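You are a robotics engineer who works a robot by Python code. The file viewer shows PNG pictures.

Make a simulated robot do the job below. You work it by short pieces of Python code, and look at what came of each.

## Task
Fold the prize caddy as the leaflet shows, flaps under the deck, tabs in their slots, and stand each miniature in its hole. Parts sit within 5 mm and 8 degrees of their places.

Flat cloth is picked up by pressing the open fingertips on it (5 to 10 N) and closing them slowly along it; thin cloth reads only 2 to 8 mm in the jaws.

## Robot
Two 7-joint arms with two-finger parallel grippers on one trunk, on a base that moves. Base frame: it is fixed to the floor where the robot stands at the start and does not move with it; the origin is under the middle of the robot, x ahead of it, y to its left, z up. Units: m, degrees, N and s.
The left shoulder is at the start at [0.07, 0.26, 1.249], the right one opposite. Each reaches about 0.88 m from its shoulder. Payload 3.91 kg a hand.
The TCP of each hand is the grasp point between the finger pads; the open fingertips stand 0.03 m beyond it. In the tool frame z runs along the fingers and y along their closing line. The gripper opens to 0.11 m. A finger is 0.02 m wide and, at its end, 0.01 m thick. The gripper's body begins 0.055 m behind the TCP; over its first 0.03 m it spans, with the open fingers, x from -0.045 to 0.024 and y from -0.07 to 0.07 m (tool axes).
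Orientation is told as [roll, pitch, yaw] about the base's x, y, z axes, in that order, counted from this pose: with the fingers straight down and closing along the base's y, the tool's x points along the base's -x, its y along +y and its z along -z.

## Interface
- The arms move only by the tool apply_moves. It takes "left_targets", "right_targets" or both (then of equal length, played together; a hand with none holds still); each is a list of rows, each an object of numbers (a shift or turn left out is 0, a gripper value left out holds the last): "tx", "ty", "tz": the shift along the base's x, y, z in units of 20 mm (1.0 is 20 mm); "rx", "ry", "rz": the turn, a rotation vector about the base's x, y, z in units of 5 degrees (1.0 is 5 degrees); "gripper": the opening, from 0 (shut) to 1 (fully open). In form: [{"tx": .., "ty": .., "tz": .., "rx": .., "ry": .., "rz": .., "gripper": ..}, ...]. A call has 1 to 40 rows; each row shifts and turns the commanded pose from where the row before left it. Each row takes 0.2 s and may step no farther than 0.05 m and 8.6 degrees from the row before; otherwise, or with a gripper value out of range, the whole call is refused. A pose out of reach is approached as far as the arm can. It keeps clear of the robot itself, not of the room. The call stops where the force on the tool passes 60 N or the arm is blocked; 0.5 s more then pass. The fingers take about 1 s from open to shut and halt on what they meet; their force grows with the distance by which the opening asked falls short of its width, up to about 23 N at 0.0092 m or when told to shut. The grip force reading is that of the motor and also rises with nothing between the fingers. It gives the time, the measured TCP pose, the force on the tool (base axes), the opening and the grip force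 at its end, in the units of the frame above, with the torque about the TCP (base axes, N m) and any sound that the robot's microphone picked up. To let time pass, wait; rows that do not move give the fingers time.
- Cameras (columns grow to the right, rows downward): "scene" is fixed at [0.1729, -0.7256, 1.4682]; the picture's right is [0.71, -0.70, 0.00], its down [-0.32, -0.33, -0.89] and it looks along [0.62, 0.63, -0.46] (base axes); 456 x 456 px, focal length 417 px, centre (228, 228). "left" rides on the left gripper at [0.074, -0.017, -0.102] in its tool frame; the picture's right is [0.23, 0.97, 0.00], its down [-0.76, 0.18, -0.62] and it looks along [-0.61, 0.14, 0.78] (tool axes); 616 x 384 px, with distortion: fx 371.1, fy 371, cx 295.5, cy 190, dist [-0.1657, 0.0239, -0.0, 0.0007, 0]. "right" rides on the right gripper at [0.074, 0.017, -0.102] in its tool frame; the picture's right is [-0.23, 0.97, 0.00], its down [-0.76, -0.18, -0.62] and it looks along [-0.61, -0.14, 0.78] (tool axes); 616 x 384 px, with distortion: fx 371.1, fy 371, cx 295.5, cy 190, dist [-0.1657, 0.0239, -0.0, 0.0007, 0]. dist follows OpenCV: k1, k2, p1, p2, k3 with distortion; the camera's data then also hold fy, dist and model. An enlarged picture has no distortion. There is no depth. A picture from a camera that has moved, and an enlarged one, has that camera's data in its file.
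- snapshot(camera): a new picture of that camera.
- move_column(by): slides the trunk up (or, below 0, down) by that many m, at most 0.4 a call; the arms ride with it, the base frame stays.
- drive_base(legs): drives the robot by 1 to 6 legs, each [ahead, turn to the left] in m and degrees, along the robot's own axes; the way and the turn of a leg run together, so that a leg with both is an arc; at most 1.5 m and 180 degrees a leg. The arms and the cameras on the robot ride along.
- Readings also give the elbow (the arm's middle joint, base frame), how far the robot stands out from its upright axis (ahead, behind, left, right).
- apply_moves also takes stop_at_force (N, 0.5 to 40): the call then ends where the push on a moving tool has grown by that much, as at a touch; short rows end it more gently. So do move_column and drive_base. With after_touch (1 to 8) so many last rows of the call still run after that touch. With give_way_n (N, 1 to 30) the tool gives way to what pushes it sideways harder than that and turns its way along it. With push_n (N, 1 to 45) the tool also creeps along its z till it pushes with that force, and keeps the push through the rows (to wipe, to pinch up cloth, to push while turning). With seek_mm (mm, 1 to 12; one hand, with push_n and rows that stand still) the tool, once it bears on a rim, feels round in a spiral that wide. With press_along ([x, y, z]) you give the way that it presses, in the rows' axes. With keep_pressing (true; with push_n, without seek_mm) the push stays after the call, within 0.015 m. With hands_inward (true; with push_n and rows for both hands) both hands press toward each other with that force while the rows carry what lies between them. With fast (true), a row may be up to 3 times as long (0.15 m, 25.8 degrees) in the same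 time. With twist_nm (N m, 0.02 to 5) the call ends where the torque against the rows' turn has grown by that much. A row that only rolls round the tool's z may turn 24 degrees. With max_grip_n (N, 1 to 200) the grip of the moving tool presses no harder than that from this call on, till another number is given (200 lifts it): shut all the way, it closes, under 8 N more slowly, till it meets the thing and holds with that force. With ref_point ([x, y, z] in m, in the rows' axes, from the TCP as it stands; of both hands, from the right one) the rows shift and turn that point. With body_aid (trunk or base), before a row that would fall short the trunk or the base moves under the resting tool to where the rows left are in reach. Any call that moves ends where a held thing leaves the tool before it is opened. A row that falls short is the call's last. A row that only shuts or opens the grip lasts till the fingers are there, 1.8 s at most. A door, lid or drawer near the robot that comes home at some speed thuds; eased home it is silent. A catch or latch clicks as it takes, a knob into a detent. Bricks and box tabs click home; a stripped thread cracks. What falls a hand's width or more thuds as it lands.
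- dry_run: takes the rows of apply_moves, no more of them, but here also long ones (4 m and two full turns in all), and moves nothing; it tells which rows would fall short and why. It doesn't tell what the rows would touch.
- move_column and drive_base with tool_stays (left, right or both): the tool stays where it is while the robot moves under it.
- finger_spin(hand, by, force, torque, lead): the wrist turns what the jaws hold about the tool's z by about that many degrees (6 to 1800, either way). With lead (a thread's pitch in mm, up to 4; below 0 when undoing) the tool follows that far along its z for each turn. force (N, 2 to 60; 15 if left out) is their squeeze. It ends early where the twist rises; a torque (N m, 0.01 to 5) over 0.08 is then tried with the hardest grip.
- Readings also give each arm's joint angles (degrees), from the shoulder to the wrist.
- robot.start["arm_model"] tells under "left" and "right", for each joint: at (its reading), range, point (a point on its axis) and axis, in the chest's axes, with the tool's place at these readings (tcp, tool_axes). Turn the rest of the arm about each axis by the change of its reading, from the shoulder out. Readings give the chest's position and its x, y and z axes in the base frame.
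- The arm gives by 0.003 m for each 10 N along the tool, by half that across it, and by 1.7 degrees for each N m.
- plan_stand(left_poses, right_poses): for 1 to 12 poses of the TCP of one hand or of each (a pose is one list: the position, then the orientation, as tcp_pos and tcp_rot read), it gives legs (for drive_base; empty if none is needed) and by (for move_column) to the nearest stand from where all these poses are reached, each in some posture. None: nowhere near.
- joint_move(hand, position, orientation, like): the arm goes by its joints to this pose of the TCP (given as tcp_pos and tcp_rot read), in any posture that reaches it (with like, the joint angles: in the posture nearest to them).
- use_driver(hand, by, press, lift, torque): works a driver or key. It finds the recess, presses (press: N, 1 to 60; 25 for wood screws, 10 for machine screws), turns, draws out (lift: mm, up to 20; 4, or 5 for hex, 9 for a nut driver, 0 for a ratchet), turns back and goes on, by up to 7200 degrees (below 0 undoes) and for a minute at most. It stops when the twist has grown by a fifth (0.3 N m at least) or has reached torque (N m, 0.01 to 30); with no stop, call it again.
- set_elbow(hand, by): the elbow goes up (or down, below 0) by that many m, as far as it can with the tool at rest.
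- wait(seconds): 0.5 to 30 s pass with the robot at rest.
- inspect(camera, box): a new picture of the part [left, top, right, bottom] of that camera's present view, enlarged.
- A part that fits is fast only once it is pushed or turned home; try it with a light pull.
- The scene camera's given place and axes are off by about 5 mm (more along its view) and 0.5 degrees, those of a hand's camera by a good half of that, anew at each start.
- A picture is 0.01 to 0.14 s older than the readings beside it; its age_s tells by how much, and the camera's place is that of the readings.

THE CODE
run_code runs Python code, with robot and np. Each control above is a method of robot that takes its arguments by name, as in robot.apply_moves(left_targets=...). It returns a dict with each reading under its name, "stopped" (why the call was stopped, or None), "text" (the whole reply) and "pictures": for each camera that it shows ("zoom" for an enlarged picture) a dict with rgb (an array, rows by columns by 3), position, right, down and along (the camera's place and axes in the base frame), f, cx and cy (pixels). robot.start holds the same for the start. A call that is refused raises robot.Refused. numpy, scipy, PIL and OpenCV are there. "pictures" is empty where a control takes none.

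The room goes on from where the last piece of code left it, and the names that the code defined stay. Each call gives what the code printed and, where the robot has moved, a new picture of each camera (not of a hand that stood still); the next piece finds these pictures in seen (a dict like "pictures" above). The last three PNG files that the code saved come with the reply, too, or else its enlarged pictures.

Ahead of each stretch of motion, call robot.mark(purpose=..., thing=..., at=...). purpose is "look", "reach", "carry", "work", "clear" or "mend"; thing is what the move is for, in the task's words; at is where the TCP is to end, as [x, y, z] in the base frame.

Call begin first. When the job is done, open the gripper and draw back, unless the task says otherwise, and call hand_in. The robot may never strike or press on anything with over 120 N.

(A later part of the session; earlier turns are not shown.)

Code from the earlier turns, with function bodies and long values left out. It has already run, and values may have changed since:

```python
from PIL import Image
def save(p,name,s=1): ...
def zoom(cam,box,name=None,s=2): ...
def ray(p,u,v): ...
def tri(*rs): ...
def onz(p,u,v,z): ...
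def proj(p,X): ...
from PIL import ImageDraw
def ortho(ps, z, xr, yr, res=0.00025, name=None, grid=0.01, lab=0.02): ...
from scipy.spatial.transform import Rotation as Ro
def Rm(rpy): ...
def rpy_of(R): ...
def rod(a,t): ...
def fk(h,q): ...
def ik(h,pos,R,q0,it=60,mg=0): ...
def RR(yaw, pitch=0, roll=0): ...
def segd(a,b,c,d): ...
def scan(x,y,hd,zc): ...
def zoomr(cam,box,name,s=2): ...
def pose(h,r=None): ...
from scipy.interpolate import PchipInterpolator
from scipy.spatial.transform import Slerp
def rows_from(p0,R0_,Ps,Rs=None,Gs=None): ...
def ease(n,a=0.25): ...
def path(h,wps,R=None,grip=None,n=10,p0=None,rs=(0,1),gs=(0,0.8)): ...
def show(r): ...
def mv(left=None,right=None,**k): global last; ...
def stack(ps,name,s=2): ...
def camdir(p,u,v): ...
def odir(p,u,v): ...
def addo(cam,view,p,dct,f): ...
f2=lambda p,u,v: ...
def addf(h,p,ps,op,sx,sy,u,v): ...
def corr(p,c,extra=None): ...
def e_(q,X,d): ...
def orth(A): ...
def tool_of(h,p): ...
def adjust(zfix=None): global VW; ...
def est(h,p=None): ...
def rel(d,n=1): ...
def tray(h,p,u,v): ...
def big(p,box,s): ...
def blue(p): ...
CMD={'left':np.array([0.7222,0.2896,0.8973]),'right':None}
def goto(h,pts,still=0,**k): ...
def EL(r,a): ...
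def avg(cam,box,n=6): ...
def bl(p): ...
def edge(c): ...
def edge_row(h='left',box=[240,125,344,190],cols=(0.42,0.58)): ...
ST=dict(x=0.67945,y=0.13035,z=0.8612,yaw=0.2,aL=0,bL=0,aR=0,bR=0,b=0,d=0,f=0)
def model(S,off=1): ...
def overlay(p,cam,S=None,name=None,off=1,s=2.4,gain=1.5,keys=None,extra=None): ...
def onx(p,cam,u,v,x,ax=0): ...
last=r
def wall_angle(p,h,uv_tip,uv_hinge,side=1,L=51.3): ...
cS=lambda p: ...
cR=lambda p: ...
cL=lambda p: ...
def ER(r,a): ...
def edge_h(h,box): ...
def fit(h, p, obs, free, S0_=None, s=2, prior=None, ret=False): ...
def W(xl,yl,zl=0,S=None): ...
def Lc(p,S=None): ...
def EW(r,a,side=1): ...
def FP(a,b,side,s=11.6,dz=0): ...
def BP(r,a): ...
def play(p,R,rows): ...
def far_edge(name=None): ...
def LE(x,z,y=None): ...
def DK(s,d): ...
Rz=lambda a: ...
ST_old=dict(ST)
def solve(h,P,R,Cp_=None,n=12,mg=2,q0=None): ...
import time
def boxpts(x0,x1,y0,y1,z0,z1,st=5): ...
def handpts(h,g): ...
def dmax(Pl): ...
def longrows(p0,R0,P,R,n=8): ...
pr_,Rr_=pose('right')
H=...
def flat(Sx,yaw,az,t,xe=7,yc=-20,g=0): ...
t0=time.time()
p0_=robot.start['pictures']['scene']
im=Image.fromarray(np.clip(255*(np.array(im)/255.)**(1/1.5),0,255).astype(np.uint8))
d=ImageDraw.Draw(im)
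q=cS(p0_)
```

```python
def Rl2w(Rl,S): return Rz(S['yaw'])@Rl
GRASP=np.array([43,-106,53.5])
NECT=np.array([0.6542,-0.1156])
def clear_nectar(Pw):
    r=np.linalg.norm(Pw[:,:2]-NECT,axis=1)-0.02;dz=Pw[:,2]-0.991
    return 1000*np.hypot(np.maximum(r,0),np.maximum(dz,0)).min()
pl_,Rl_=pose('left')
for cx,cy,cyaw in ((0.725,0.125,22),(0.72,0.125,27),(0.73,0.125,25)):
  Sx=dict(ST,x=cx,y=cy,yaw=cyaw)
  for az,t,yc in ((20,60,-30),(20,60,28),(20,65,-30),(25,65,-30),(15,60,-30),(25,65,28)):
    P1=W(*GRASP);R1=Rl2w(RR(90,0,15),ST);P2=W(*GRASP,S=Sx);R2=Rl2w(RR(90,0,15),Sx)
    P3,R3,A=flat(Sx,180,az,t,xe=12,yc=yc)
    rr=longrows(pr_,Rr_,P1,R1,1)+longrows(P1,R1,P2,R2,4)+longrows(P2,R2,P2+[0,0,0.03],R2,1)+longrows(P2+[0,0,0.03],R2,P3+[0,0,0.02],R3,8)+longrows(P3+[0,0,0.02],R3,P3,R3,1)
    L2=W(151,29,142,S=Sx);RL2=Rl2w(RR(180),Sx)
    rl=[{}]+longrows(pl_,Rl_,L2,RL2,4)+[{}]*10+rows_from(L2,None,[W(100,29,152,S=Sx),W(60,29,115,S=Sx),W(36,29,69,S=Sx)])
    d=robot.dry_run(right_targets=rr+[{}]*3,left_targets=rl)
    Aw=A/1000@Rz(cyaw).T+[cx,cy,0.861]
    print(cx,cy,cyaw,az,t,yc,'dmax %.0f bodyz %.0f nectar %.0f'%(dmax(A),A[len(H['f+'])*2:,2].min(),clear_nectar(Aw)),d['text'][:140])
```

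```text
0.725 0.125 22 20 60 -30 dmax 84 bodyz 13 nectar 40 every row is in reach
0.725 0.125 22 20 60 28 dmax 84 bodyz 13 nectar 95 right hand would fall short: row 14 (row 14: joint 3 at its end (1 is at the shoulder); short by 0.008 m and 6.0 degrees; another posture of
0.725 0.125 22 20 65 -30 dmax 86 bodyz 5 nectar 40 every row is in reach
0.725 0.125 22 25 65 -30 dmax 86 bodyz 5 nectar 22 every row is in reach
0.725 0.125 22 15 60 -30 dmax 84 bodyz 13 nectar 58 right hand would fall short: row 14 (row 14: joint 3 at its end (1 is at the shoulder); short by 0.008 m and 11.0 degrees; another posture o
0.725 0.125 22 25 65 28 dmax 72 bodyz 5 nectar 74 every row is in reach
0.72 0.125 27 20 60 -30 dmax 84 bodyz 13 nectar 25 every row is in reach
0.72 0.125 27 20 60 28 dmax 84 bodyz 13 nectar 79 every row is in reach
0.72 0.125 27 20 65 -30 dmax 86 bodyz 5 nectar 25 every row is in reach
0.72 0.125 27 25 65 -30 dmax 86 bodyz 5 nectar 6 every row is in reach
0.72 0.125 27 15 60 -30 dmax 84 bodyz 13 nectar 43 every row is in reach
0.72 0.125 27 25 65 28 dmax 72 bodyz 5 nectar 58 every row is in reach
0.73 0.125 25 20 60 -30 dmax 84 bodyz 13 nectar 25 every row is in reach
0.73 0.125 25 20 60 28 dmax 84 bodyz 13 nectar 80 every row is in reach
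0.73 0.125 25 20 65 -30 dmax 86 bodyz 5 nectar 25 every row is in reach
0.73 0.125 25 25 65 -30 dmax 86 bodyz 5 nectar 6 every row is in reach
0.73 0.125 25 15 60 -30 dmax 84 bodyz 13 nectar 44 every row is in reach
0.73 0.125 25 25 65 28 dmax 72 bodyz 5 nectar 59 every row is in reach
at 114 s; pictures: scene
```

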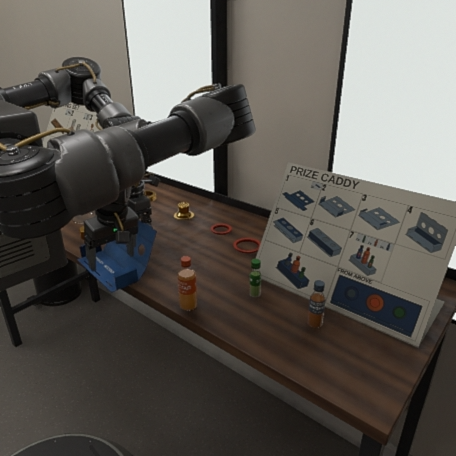

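```python
from scipy.spatial import cKDTree
def cardpts(S,st=2.5):
    M=model(S,0);out=[]
    def quad(a,b,d):
        n=int(np.linalg.norm(b-a)*1000/st)+2;m=int(np.linalg.norm(d-a)*1000/st)+2
        u,v=np.meshgrid(np.linspace(0,1,n),np.linspace(0,1,m));return a+u.reshape(-1,1)*(b-a)+v.reshape(-1,1)*(d-a)
    for k in ('base','wallL','wallR','back','deck'): out.append(quad(M[k][0],M[k][1],M[k][3]))
    F=M['front'];out.append(quad(F[0],F[0]+(F[1]-F[0])*38.9/35.7,F[-1]))
    for k in ('flapL','flapR'): F=M[k];out.append(quad(F[0],F[0]+(F[1]-F[0])*15.1/4,F[-1]))
    return np.vstack(out)
def hw(h,P,R,g): return np.vstack(list(handpts(h,g).values()))/1000@R.T+P
def spline(keys,n,us=None):
    # keys: (u,P,R)
    U=[k[0] for k in keys];u=ease(n) if us is None else us
    Ps=PchipInterpolator(U,np.array([k[1] for k in keys]))(u);R0=keys[0][2]
    rv=PchipInterpolator(U,np.array([Ro.from_matrix(k[2]@R0.T).as_rotvec() for k in keys]))(u)
    return Ps,Ro.from_rotvec(rv).as_matrix()@R0
def check(h,Ps,Rs,gs,S):
    T=cKDTree(cardpts(S));o=[]
    for P,R,g in zip(Ps,Rs,gs):
        A=hw(h,P,R,g);o.append((round(1000*T.query(A)[0].min()-1),round(clear_nectar(A)),round(1000*(A[:,2].min()-0.86))))
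    print('card,nectar,table',o)
def maxstep(rows): return max(20*np.linalg.norm([r.get(k,0) for k in ('tx','ty','tz')]) for r in rows),max(5*np.linalg.norm([r.get(k,0) for k in ('rx','ry','rz')]) for r in rows)
SN=dict(ST,x=0.725,y=0.125,yaw=27)
w=lambda *a: W(*a,S=SN)
P1=W(*GRASP);R1=Rl2w(RR(90,0,15),ST);P2=w(*GRASP);R2=Rl2w(RR(90,0,15),SN)
P3,R3,A=flat(SN,180,20,61,xe=12,yc=26);print(Lc(P3,SN),dmax(A))
k1=[(0,P2,R2),(0.15,w(41,-104,82),R2),(0.55,w(10,-45,75),Rl2w(Rz(45)@RR(100,-36),SN)),(1,P3+[0,0,0.008],R3)]
Ps1,Rs1=spline(k1,12)
check('right',Ps1,Rs1,[72]*5+[30,0,0,0,0,0,0],SN)
k2=[(0,P3,R3),(0.06,P3+[0,0,0.003],R3),(0.3,w(-52,-22,30),Rl2w(Rz(33)@RR(165,-57),SN)),(0.6,w(-55,-60,85),Rl2w(Rz(50)@RR(95,-35),SN)),(1,w(33,-88,88),R2)]
Ps2,Rs2=spline(k2,14)
check('right',Ps2,Rs2,[0]*9+[40,88,88,88,88],dict(SN,b=90,d=90,f=0))
rr=longrows(pr_,Rr_,P1,R1,1)+longrows(P1,R1,P2,R2,3)+rows_from(P2,R2,list(Ps1)+[P3]+list(Ps2)+[w(33,-88,42),w(43,-88,42)],list(Rs1)+[R3]+list(Rs2)+[R2,R2])
L2=w(151,29,142);RL2=Rl2w(RR(180),SN)
rl=[{}]+longrows(pl_,Rl_,L2,RL2,3)+[{}]*12+rows_from(L2,None,[w(36,29,69)]);rl+=[{}]*(len(rr)-len(rl))
print(len(rr),robot.dry_run(right_targets=rr,left_targets=rl)['text'])
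```

```text
[-11.5207  18.684   24.2905] 84.00934815656166
card,nectar,table [(5, 137, 31), (11, 137, 46), (14, 135, 50), (11, 125, 43), (6, 108, 33), (17, 93, 39), (39, 79, 43), (34, 64, 36), (25, 55, 27), (16, 58, 18), (11, 68, 13), (8, 74, 10)]
card,nectar,table [(-1, 74, 4), (-1, 73, 5), (0, 58, 5), (4, 29, 5), (10, 8, 5), (4, 7, 19), (11, 29, 40), (20, 34, 55), (18, 47, 55), (14, 65, 47), (18, 86, 44), (12, 107, 51), (15, 125, 55), (17, 134, 57)]
33 every row is in reach
at 114 s; pictures: scene
```

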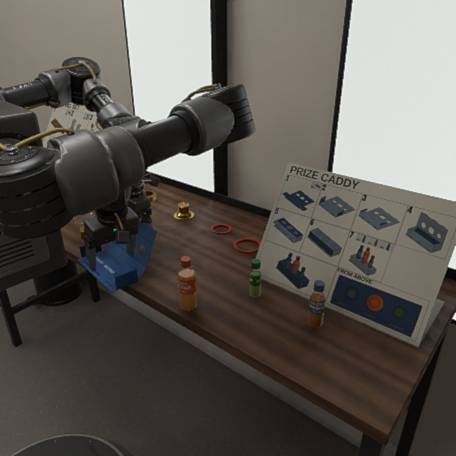

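```python
def trial(SN,a1,a2,yc=26,t=61,az=20):
    w=lambda *a: W(*a,S=SN)
    P2=w(*GRASP);R2=Rl2w(RR(90,0,15),SN)
    P3,R3,A=flat(SN,180,az,t,xe=12,yc=yc)
    k1=[(0,P2,R2),(0.15,w(41,-104,84),R2),(0.55,w(10,-40,82),Rl2w(Rz(45)@RR(100,-36),SN)),(1,P3+[0,0,0.008],R3)]
    Ps1,Rs1=spline(k1,12)
    k2=[(0,P3,R3),(0.06,P3+[0,0,0.003],R3),(0.3,w(*a1[:3]),Rl2w(Rz(a1[3])@RR(a1[4],-a1[5]),SN)),(0.6,w(*a2[:3]),Rl2w(Rz(a2[3])@RR(a2[4],-a2[5]),SN)),(1,w(33,-88,88),R2)]
    Ps2,Rs2=spline(k2,14)
    check('right',Ps2,Rs2,[0]*9+[40,88,88,88,88],dict(SN,b=90,d=90,f=0))
    rr=longrows(pr_,Rr_,P1,R1,1)+longrows(P1,R1,P2,R2,3)+rows_from(P2,R2,list(Ps1)+[P3]+list(Ps2)+[w(33,-88,42),w(43,-88,42)],list(Rs1)+[R3]+list(Rs2)+[R2,R2])
    L2=w(151,29,142);RL2=Rl2w(RR(180),SN)
    rl=[{}]+longrows(pl_,Rl_,L2,RL2,3)+[{}]*12+rows_from(L2,None,[w(36,29,69)]);rl+=[{}]*(len(rr)-len(rl))
    print('   ',robot.dry_run(right_targets=rr,left_targets=rl)['text'][:250])
trial(SN,(-52,5,32,33,160,52),(-52,-25,88,50,95,33))
trial(SN,(-50,15,32,36,155,50),(-50,-20,88,50,95,30))
trial(dict(SN,x=0.73,y=0.13),(-50,5,32,33,160,52),(-52,-25,88,50,95,33))
trial(dict(SN,x=0.73,y=0.13,yaw=24),(-50,5,32,36,160,52),(-52,-25,88,50,95,33),az=22)
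```

```text
card,nectar,table [(-1, 74, 3), (-1, 74, 5), (-1, 68, 6), (4, 55, 4), (10, 39, 6), (2, 45, 21), (11, 66, 43), (21, 68, 58), (19, 72, 57), (15, 79, 49), (18, 94, 45), (12, 112, 51), (15, 126, 55), (17, 134, 57)]
    every row is in reach
card,nectar,table [(-1, 74, 3), (-1, 74, 5), (0, 69, 5), (4, 58, 3), (9, 44, 5), (1, 54, 21), (10, 76, 43), (21, 78, 57), (19, 80, 57), (15, 86, 49), (18, 98, 46), (13, 114, 52), (15, 127, 55), (17, 134, 57)]
    every row is in reach
card,nectar,table [(-1, 74, 3), (-1, 74, 5), (-1, 68, 6), (3, 54, 4), (8, 39, 6), (1, 46, 21), (11, 71, 43), (21, 74, 58), (19, 78, 57), (15, 85, 49), (18, 100, 45), (12, 118, 51), (15, 133, 55), (17, 141, 57)]
    every row is in reach
card,nectar,table [(-1, 77, 3), (-1, 77, 5), (-1, 71, 6), (3, 56, 4), (8, 41, 6), (1, 50, 21), (11, 75, 43), (21, 76, 58), (20, 77, 57), (15, 82, 49), (19, 96, 45), (13, 113, 51), (15, 128, 55), (17, 135, 57)]
    every row is in reach
at 114 s; pictures: scene
```

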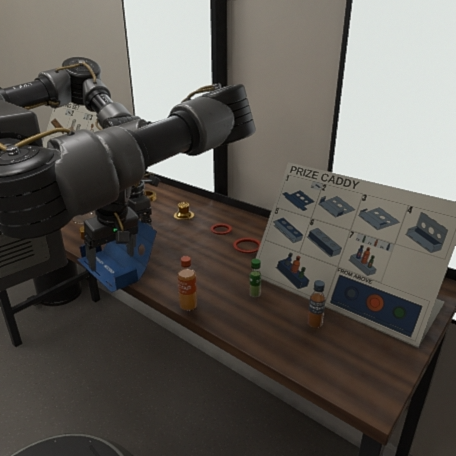

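```python
SN=dict(ST,x=0.728,y=0.13,yaw=25)
pr_,Rr_=pose('right');print(Lc(pr_))
Ps,Rs=spline([(0,pr_,Rr_),(0.55,W(41.5,-105,78),R1),(1,P1,R1)],7)
check('right',Ps,Rs,[87,80]+[74]*5,ST)
rr=rows_from(pr_,Rr_,Ps,Rs,[0.074]*7)
robot.mark(purpose='mend',thing='caddy end wall',at=[float(x) for x in P1])
r=mv(right=rr);CMD['right']=P1
print(Lc(last['right_tcp_pos']))
if r['stopped'] is None and np.linalg.norm(last['right_contact_force'])<2.5 and abs(Lc(last['right_tcp_pos'])[0]-43)<3:
    mv(right=[dict(gripper=0.0)],max_grip_n=14)
zs=zoom('scene',[72,205,167,300]);overlay(zs,'scene',ST,'a.png',s=2.4)
```

```text
[ 17.4252 -93.0049 102.7   ]
card,nectar,table [(29, 87, 69), (24, 74, 62), (17, 65, 54), (11, 61, 46), (5, 58, 37), (6, 56, 27), (3, 56, 23)]
t 115.3 stopped None
  left [0.7175, 0.179, 0.9331] [-0.1, 0.0, 176.2] F [-0.5, -0.3, 0.3] T [0.03, -0.04, 0.02] open 0.11 0.1
  right [0.6037, 0.0498, 0.913] [0.4, -15.1, 86.5] F [0.4, -0.4, 0.0] T [-0.01, 0.01, 0.01] open 0.0741 0.1
  | right joints allow a turn about the tool's z of: [50.0, -290.0]
[  44.7232 -105.1503   52.    ]
t 116.6 stopped None
  left [0.7175, 0.1789, 0.9331] [-0.1, 0.0, 176.2] F [0.3, -0.3, 0.4] T [0.01, 0.02, 0.02] open 0.11 0.1
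  right [0.6038, 0.05, 0.9128] [0.4, -15.1, 86.7] F [0.0, -0.6, 0.9] T [-0.03, 0.02, 0.03] open 0.0595 13.5
  | left_mean force: [0.12, 0.08, -0.09]
  | right_mean force: [-0.04, -0.01, 0.09]
  | right joints allow a turn about the tool's z of: [50.0, -290.0]
at 117 s; pictures: scene, right, a.png
```

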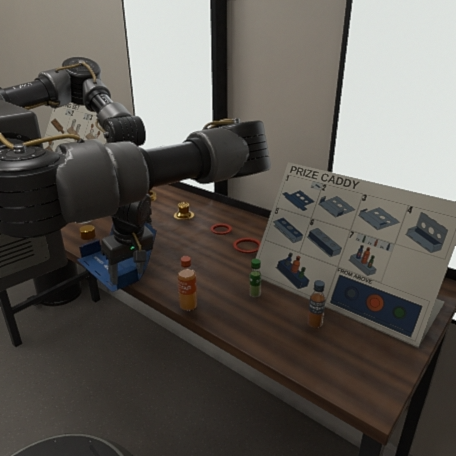

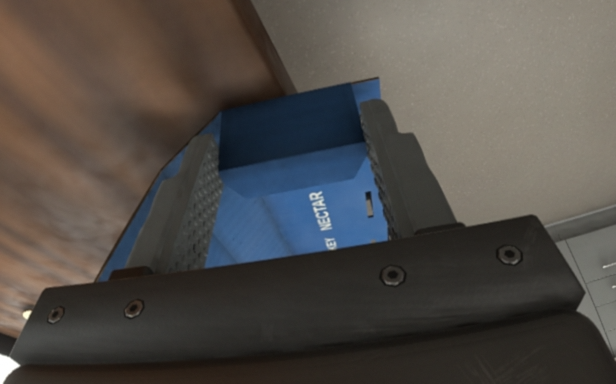

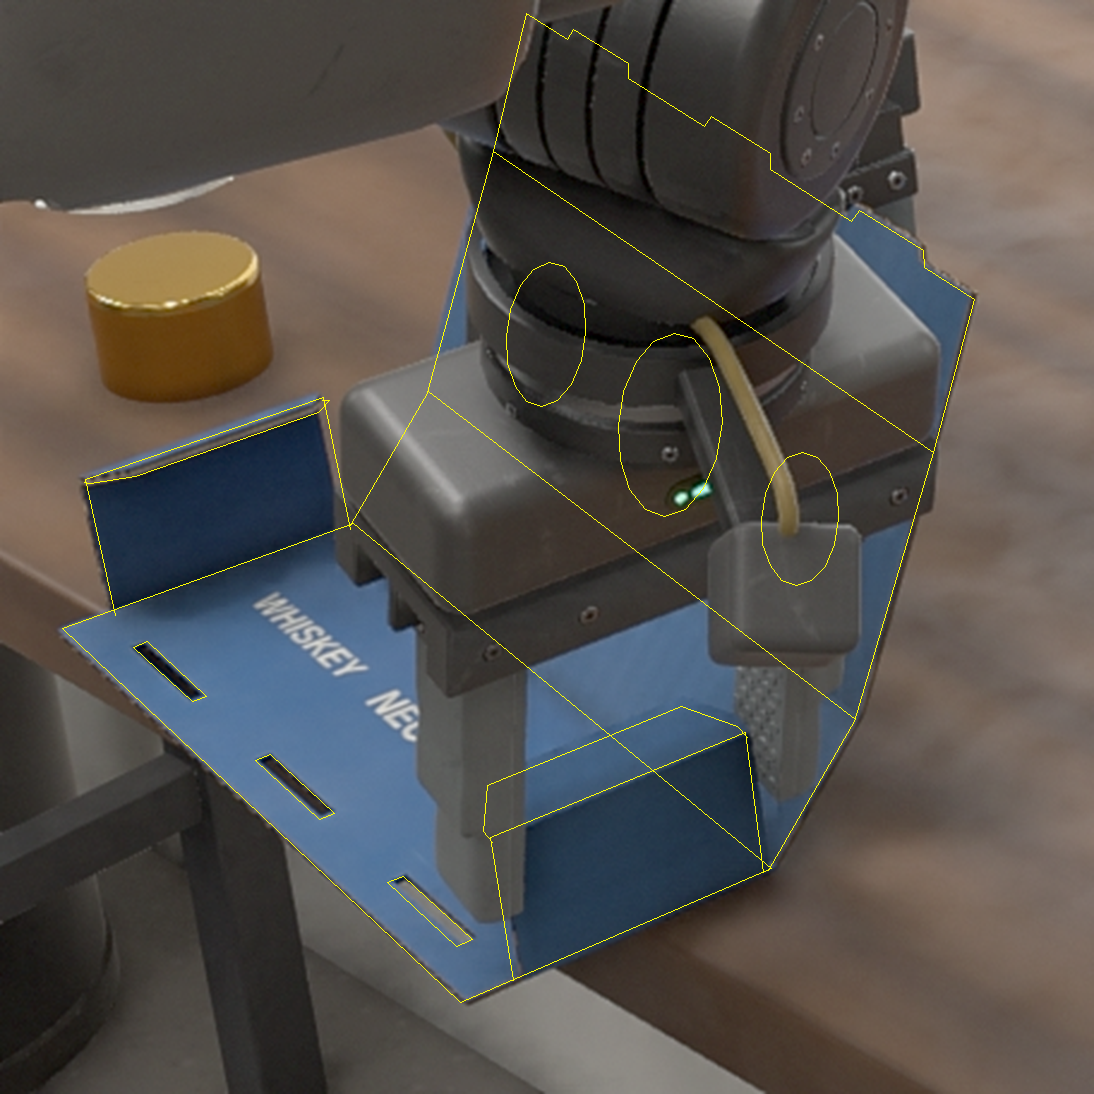

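```python
pr_,Rr_=pose('right');pl_,Rl_=pose('left')
gl=Lc(pr_);ll=Lc(pl_);print(gl,ll)
n=16;u=ease(n);PR=[];RRs=[];PLs=[];RLs=[]
lp=PchipInterpolator([0,0.12,0.5,0.85,1],[ll,ll+[9,0,6],[164,30,125],[159,29,141],[151.5,29,142]])
for x in u:
    Sx=dict(ST,**{k:ST[k]+(SN[k]-ST[k])*x for k in ('x','y','yaw')});dR=Rz(Sx['yaw']-ST['yaw'])
    PR.append(W(*(gl+[0,0,0.5*x]),S=Sx));RRs.append(dR@Rr_);PLs.append(W(*lp(x),S=Sx));RLs.append(dR@Rz(0.3*x)@Rl_)
print([round(clear_nectar(hw('right',P,R,60))) for P,R in zip(PR,RRs)])
rr=rows_from(pr_,Rr_,PR,RRs);rl=rows_from(pl_,Rl_,PLs,RLs);print(maxstep(rr),maxstep(rl))
d=robot.dry_run(right_targets=rr,left_targets=rl);print(d['text'])
if d['text'].startswith('every'):
    robot.mark(purpose='mend',thing='caddy',at=[float(x) for x in PR[-1]])
    mv(left=rl,right=rr);CMD['right']=PR[-1];CMD['left']=PLs[-1]
    zs=zoom('scene',[120,170,240,290],'b.png',2.4);overlay(zs,'scene',SN,'a.png',s=2.4)
    pl=robot.snapshot(camera='left')['pictures']['left'];overlay(pl,'left',SN,'c.png',s=2)
```

```text
[  44.8107 -104.9445   51.8   ] [150.3744  30.6992  72.1   ]
[49, 41, 32, 27, 26, 24, 30, 42, 58, 76, 95, 107, 119, 129, 135, 139]
(np.float64(16.302152677262658), np.float64(2.1690711694677343)) (np.float64(16.751143281580188), np.float64(2.1918848576806638))
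every row is in reach
t 120.3 stopped None
  left [0.855, 0.2209, 1.0027] [-0.2, 0.0, -154.8] F [-0.5, 0.4, 0.2] T [-0.02, 0.01, 0.03] open 0.11 0.0
  right [0.8124, 0.0531, 0.9143] [0.2, -15.3, 114.8] F [0.9, 0.6, 0.0] T [0.0, 0.03, 0.0] open 0.0595 13.7
  | left joints allow a turn about the tool's z of: [190.0, -160.0]
  | right joints allow a turn about the tool's z of: [130.0, -240.0]
at 120 s; pictures: scene, right, left, b.png, a.png, c.png
```

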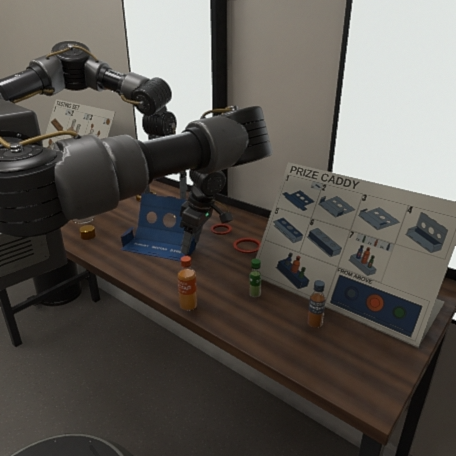

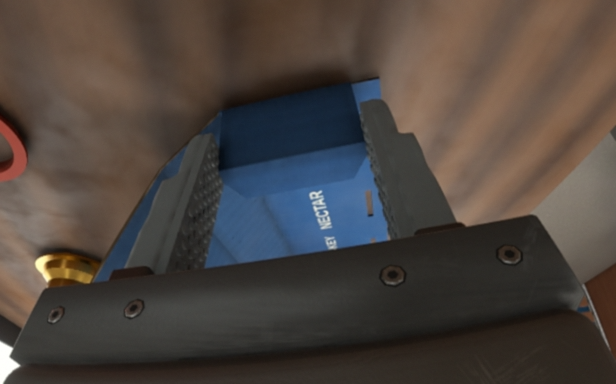

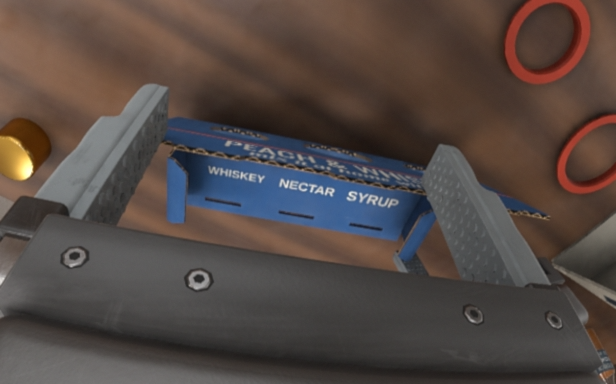

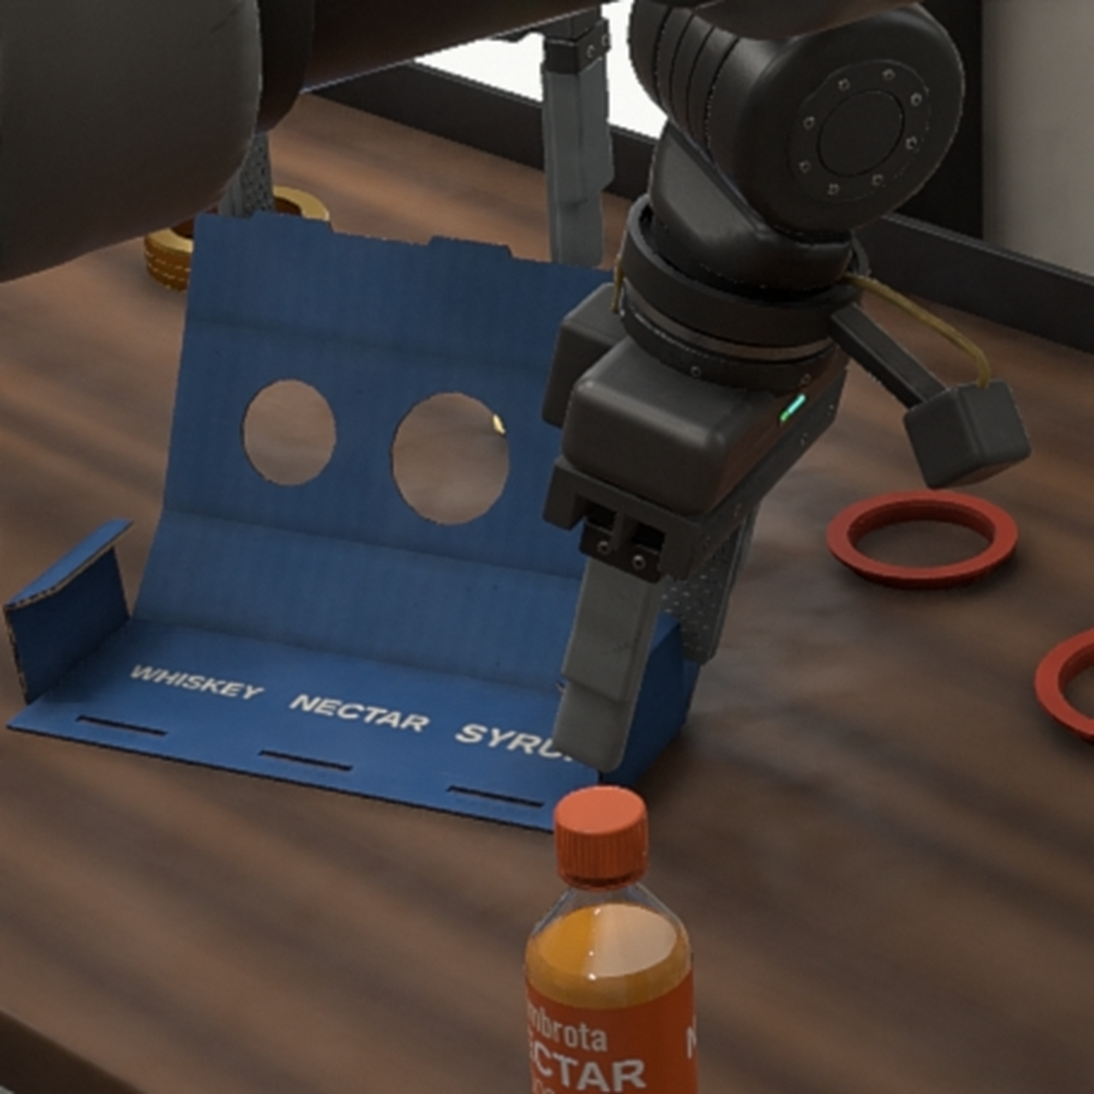

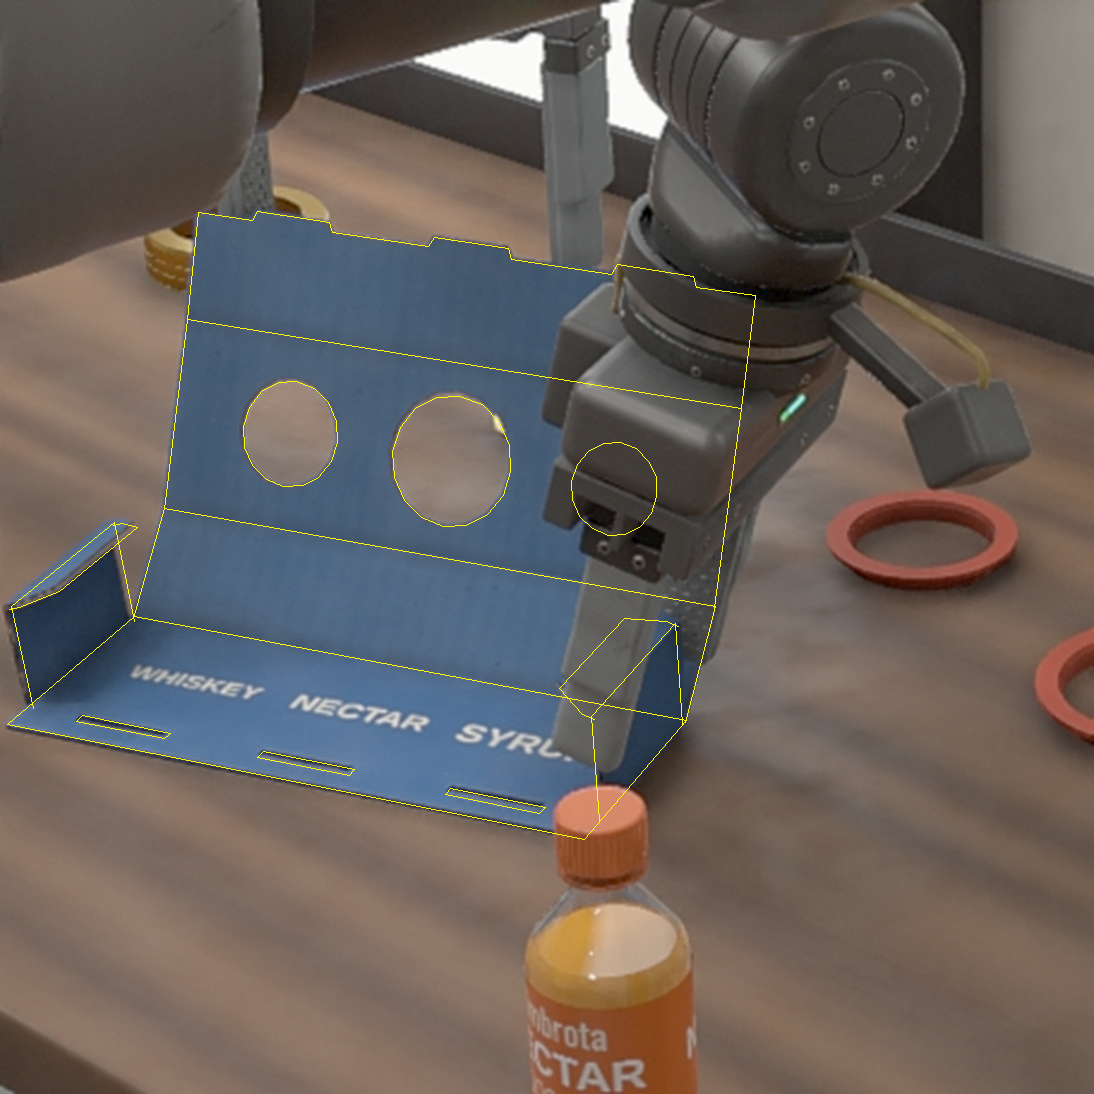

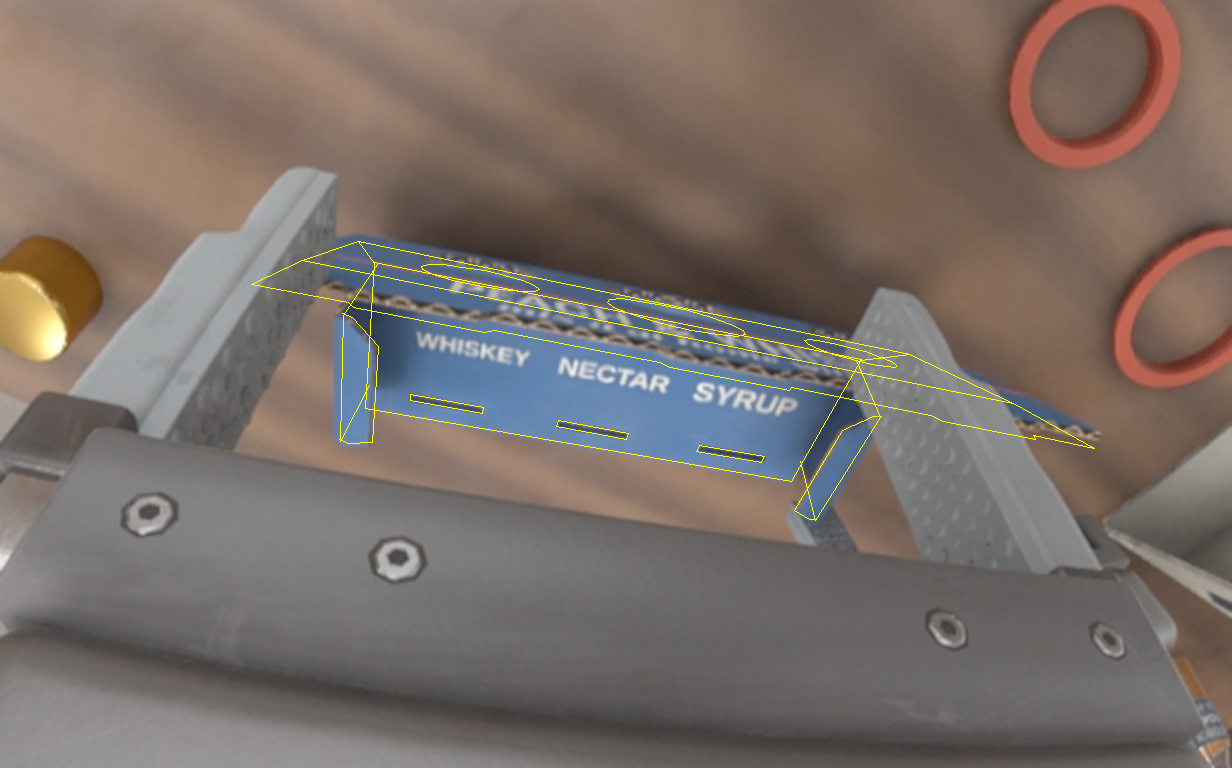

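```python
ST.update(x=0.7283,y=0.1307,yaw=25.1)
pr_,Rr_=pose('right');print(Lc(pr_),Lc(last['left_tcp_pos']))
P3,R3,A=flat(ST,180,22,61,xe=13,yc=26);print(Lc(P3),dmax(A),rpy_of(R3))
k1=[(0,pr_,Rr_),(0.13,W(42,-103,84),Rl2w(Rz(4)@RR(90,0,16),ST)),(0.55,W(8,-40,84),Rl2w(Rz(48)@RR(100,-35),ST)),(1,P3+[0,0,0.007],R3)]
n=21;Ps1,Rs1=spline(k1,n)
gs=[72]*6+[50,28,6]+[0]*(n-9)
check('right',Ps1,Rs1,gs,ST)
rr=rows_from(pr_,Rr_,Ps1,Rs1,[None]*5+[0.0]*(n-5));print(maxstep(rr))
print([Lc(P).round(0).tolist() for P in Ps1[:8]])
print(robot.dry_run(right_targets=rr)['text'])
```

```text
[  43.2405 -105.9473   53.3   ] [152.9984  27.9362 141.7   ]
[-10.579   17.987   24.2905] 69.90118387831691 [  -0.    61.  -132.9]
card,nectar,table [(5, 138, 27), (5, 139, 35), (10, 140, 46), (16, 141, 53), (15, 140, 52), (14, 137, 49), (8, 132, 47), (6, 123, 48), (19, 111, 51), (32, 103, 54), (42, 100, 54), (48, 96, 53), (48, 88, 50), (43, 79, 45), (37, 72, 39), (30, 66, 32), (23, 64, 25), (17, 65, 19), (12, 69, 14), (9, 73, 11), (7, 74, 9)]
(np.float64(12.459538683731816), np.float64(10.823294742527779))
[[43.0, -106.0, 58.0], [43.0, -106.0, 66.0], [43.0, -105.0, 76.0], [42.0, -103.0, 84.0], [40.0, -100.0, 84.0], [37.0, -93.0, 84.0], [32.0, -84.0, 84.0], [26.0, -74.0, 84.0]]
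every row is in reach
at 120 s; pictures: scene
```

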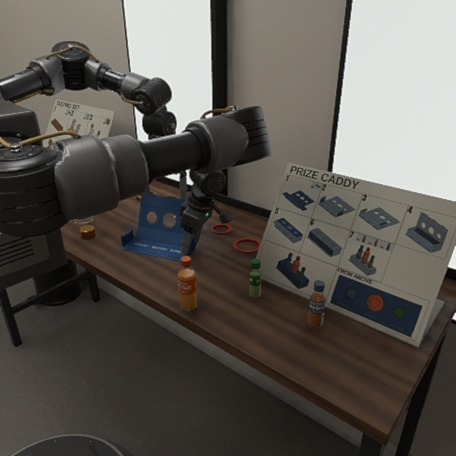

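```python
P3,R3,A=flat(ST,180,20,61,xe=12.5,yc=26);print(Lc(P3),dmax(A),rpy_of(R3))
k1=[(0,pr_,Rr_),(0.12,W(42,-103,84),Rl2w(Rz(4)@RR(90,0,16),ST)),(0.52,W(8,-40,90),Rl2w(Rz(48)@RR(100,-35),ST)),(1,P3+[0,0,0.007],R3)]
n=25;Ps1,Rs1=spline(k1,n)
gs=[72]*7+[50,28,6]+[0]*(n-10)
check('right',Ps1,Rs1,gs,ST)
rr=[dict(gripper=0.072/0.11)]+rows_from(pr_,Rr_,Ps1,Rs1,[None]*6+[0.0]*(n-6));print(maxstep(rr))
d=robot.dry_run(right_targets=rr);print(d['text'])
if d['text'].startswith('every') and maxstep(rr)[1]<8.55:
    robot.mark(purpose='mend',thing='caddy floor',at=[float(x) for x in P3])
    mv(right=rr,max_grip_n=14);CMD['right']=Ps1[-1]
    print(Lc(last['right_tcp_pos']),last['right_joint angles'],last['right_elbow'])
    zs=zoom('scene',[100,180,230,310],'b.png',2.4);overlay(zs,'scene',ST,'a.png',s=2.4)
    pr=robot.snapshot(camera='right')['pictures']['right'];overlay(pr,'right',ST,'c.png',s=2)
```

```text
[-11.0207  18.684   24.2905] 83.98282876564787 [  -0.    61.  -134.9]
card,nectar,table [(5, 138, 26), (5, 139, 32), (7, 140, 41), (14, 140, 50), (16, 141, 54), (17, 140, 54), (16, 137, 52), (12, 133, 51), (10, 125, 53), (21, 115, 57), (32, 107, 59), (41, 101, 60), (49, 100, 60), (54, 97, 58), (54, 91, 56), (50, 84, 52), (45, 78, 47), (39, 73, 41), (33, 69, 35), (26, 68, 28), (20, 70, 22), (15, 74, 17), (11, 78, 13), (9, 81, 11), (7, 83, 9)]
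(np.float64(11.04467281377233), np.float64(9.591350724075392))
every row is in reach
at 120 s; pictures: scene
```

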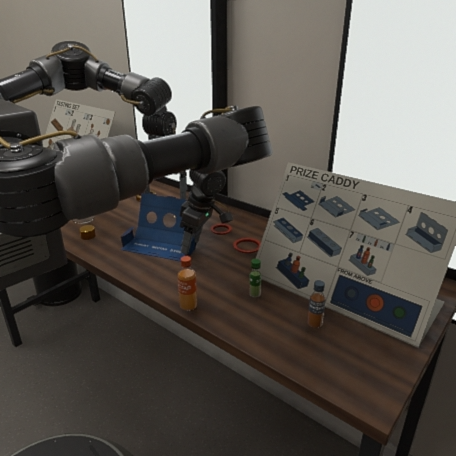

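```python
def timed(keys,vm=22,va=7.8,ramp=3):
    us=np.linspace(0,1,301);Ps,Rs=spline(keys,0,us)
    dp=np.linalg.norm(np.diff(Ps,axis=0),axis=1)*1000/vm
    da=np.degrees(Ro.from_matrix(Rs[1:]@Rs[:-1].transpose(0,2,1)).magnitude())/va
    s=np.r_[0,np.cumsum((dp**3+da**3)**(1/3)+1e-9)]
    n=int(np.ceil(s[-1]+ramp));i=np.arange(n);v=np.minimum(1,np.minimum(i+1,n-i)/(ramp+1));c=np.cumsum(v)/v.sum()
    u=np.interp(c*s[-1],s,us);return (*spline(keys,0,u),u)
Ps1,Rs1,u=timed(k1,vm=18);n=len(u);k=int(np.argmax(u>0.2));print(n,k)
gs=[72]*(k+1)+[50,28,6]+[0]*(n-k-4)
check('right',Ps1,Rs1,gs,ST)
rr=[dict(gripper=0.072/0.11)]+rows_from(pr_,Rr_,Ps1,Rs1,[None]*k+[0.0]*(n-k));print(maxstep(rr))
d=robot.dry_run(right_targets=rr);print(d['text'])
if d['text'].startswith('every') and maxstep(rr)[1]<8.55:
    robot.mark(purpose='mend',thing='caddy floor',at=[float(x) for x in P3])
    mv(right=rr,max_grip_n=14);CMD['right']=Ps1[-1]
    print(Lc(last['right_tcp_pos']),last['right_joint angles'],last['right_elbow'])
    zs=zoom('scene',[100,180,230,310],'b.png',2.4);overlay(zs,'scene',ST,'a.png',s=2.4)
    pr=robot.snapshot(camera='right')['pictures']['right'];overlay(pr,'right',ST,'c.png',s=2)
```

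```text
23 4
card,nectar,table [(5, 138, 27), (5, 139, 36), (13, 140, 49), (17, 140, 54), (16, 137, 51), (12, 133, 51), (11, 127, 53), (18, 119, 56), (26, 112, 58), (33, 106, 59), (41, 102, 60), (49, 100, 60), (54, 97, 58), (53, 89, 55), (49, 82, 51), (43, 76, 45), (37, 71, 39), (30, 68, 32), (24, 68, 26), (17, 72, 19), (12, 77, 14), (9, 81, 11), (7, 83, 9)]
(np.float64(13.07897142325106), np.float64(7.389809996552723))
every row is in reach
t 125.7 stopped stopped in row 24 (right hand): the arm was blocked (forearm on something outside); the commanded pose is now the measured one
  left [0.8545, 0.2196, 1.0028] [-0.2, 0.0, -154.9] F [0.4, -0.7, -0.3] T [0.01, 0.04, 0.01] open 0.11 0.1
  right [0.7125, 0.1416, 0.8993] [-8.2, 57.7, -143.0] F [-0.4, 0.2, 0.6] T [-0.01, -0.01, -0.01] open 0.0 5.6
  | right joints allow a turn about the tool's z of: [330.0, -80.0]
  | the right forearm leant on something, up to 21 N
  | stops so far: 1
  | stopped in row 24 (right hand): the arm was blocked (forearm on something outside); the commanded pose is now the measured one
[-9.6842 16.5731 38.3   ] [69.9, 15.0, -124.8, 119.9, 25.0, -61.0, -103.2] [0.6962, -0.2461, 1.1041]
at 126 s; pictures: scene, right, b.png, a.png, c.png
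```

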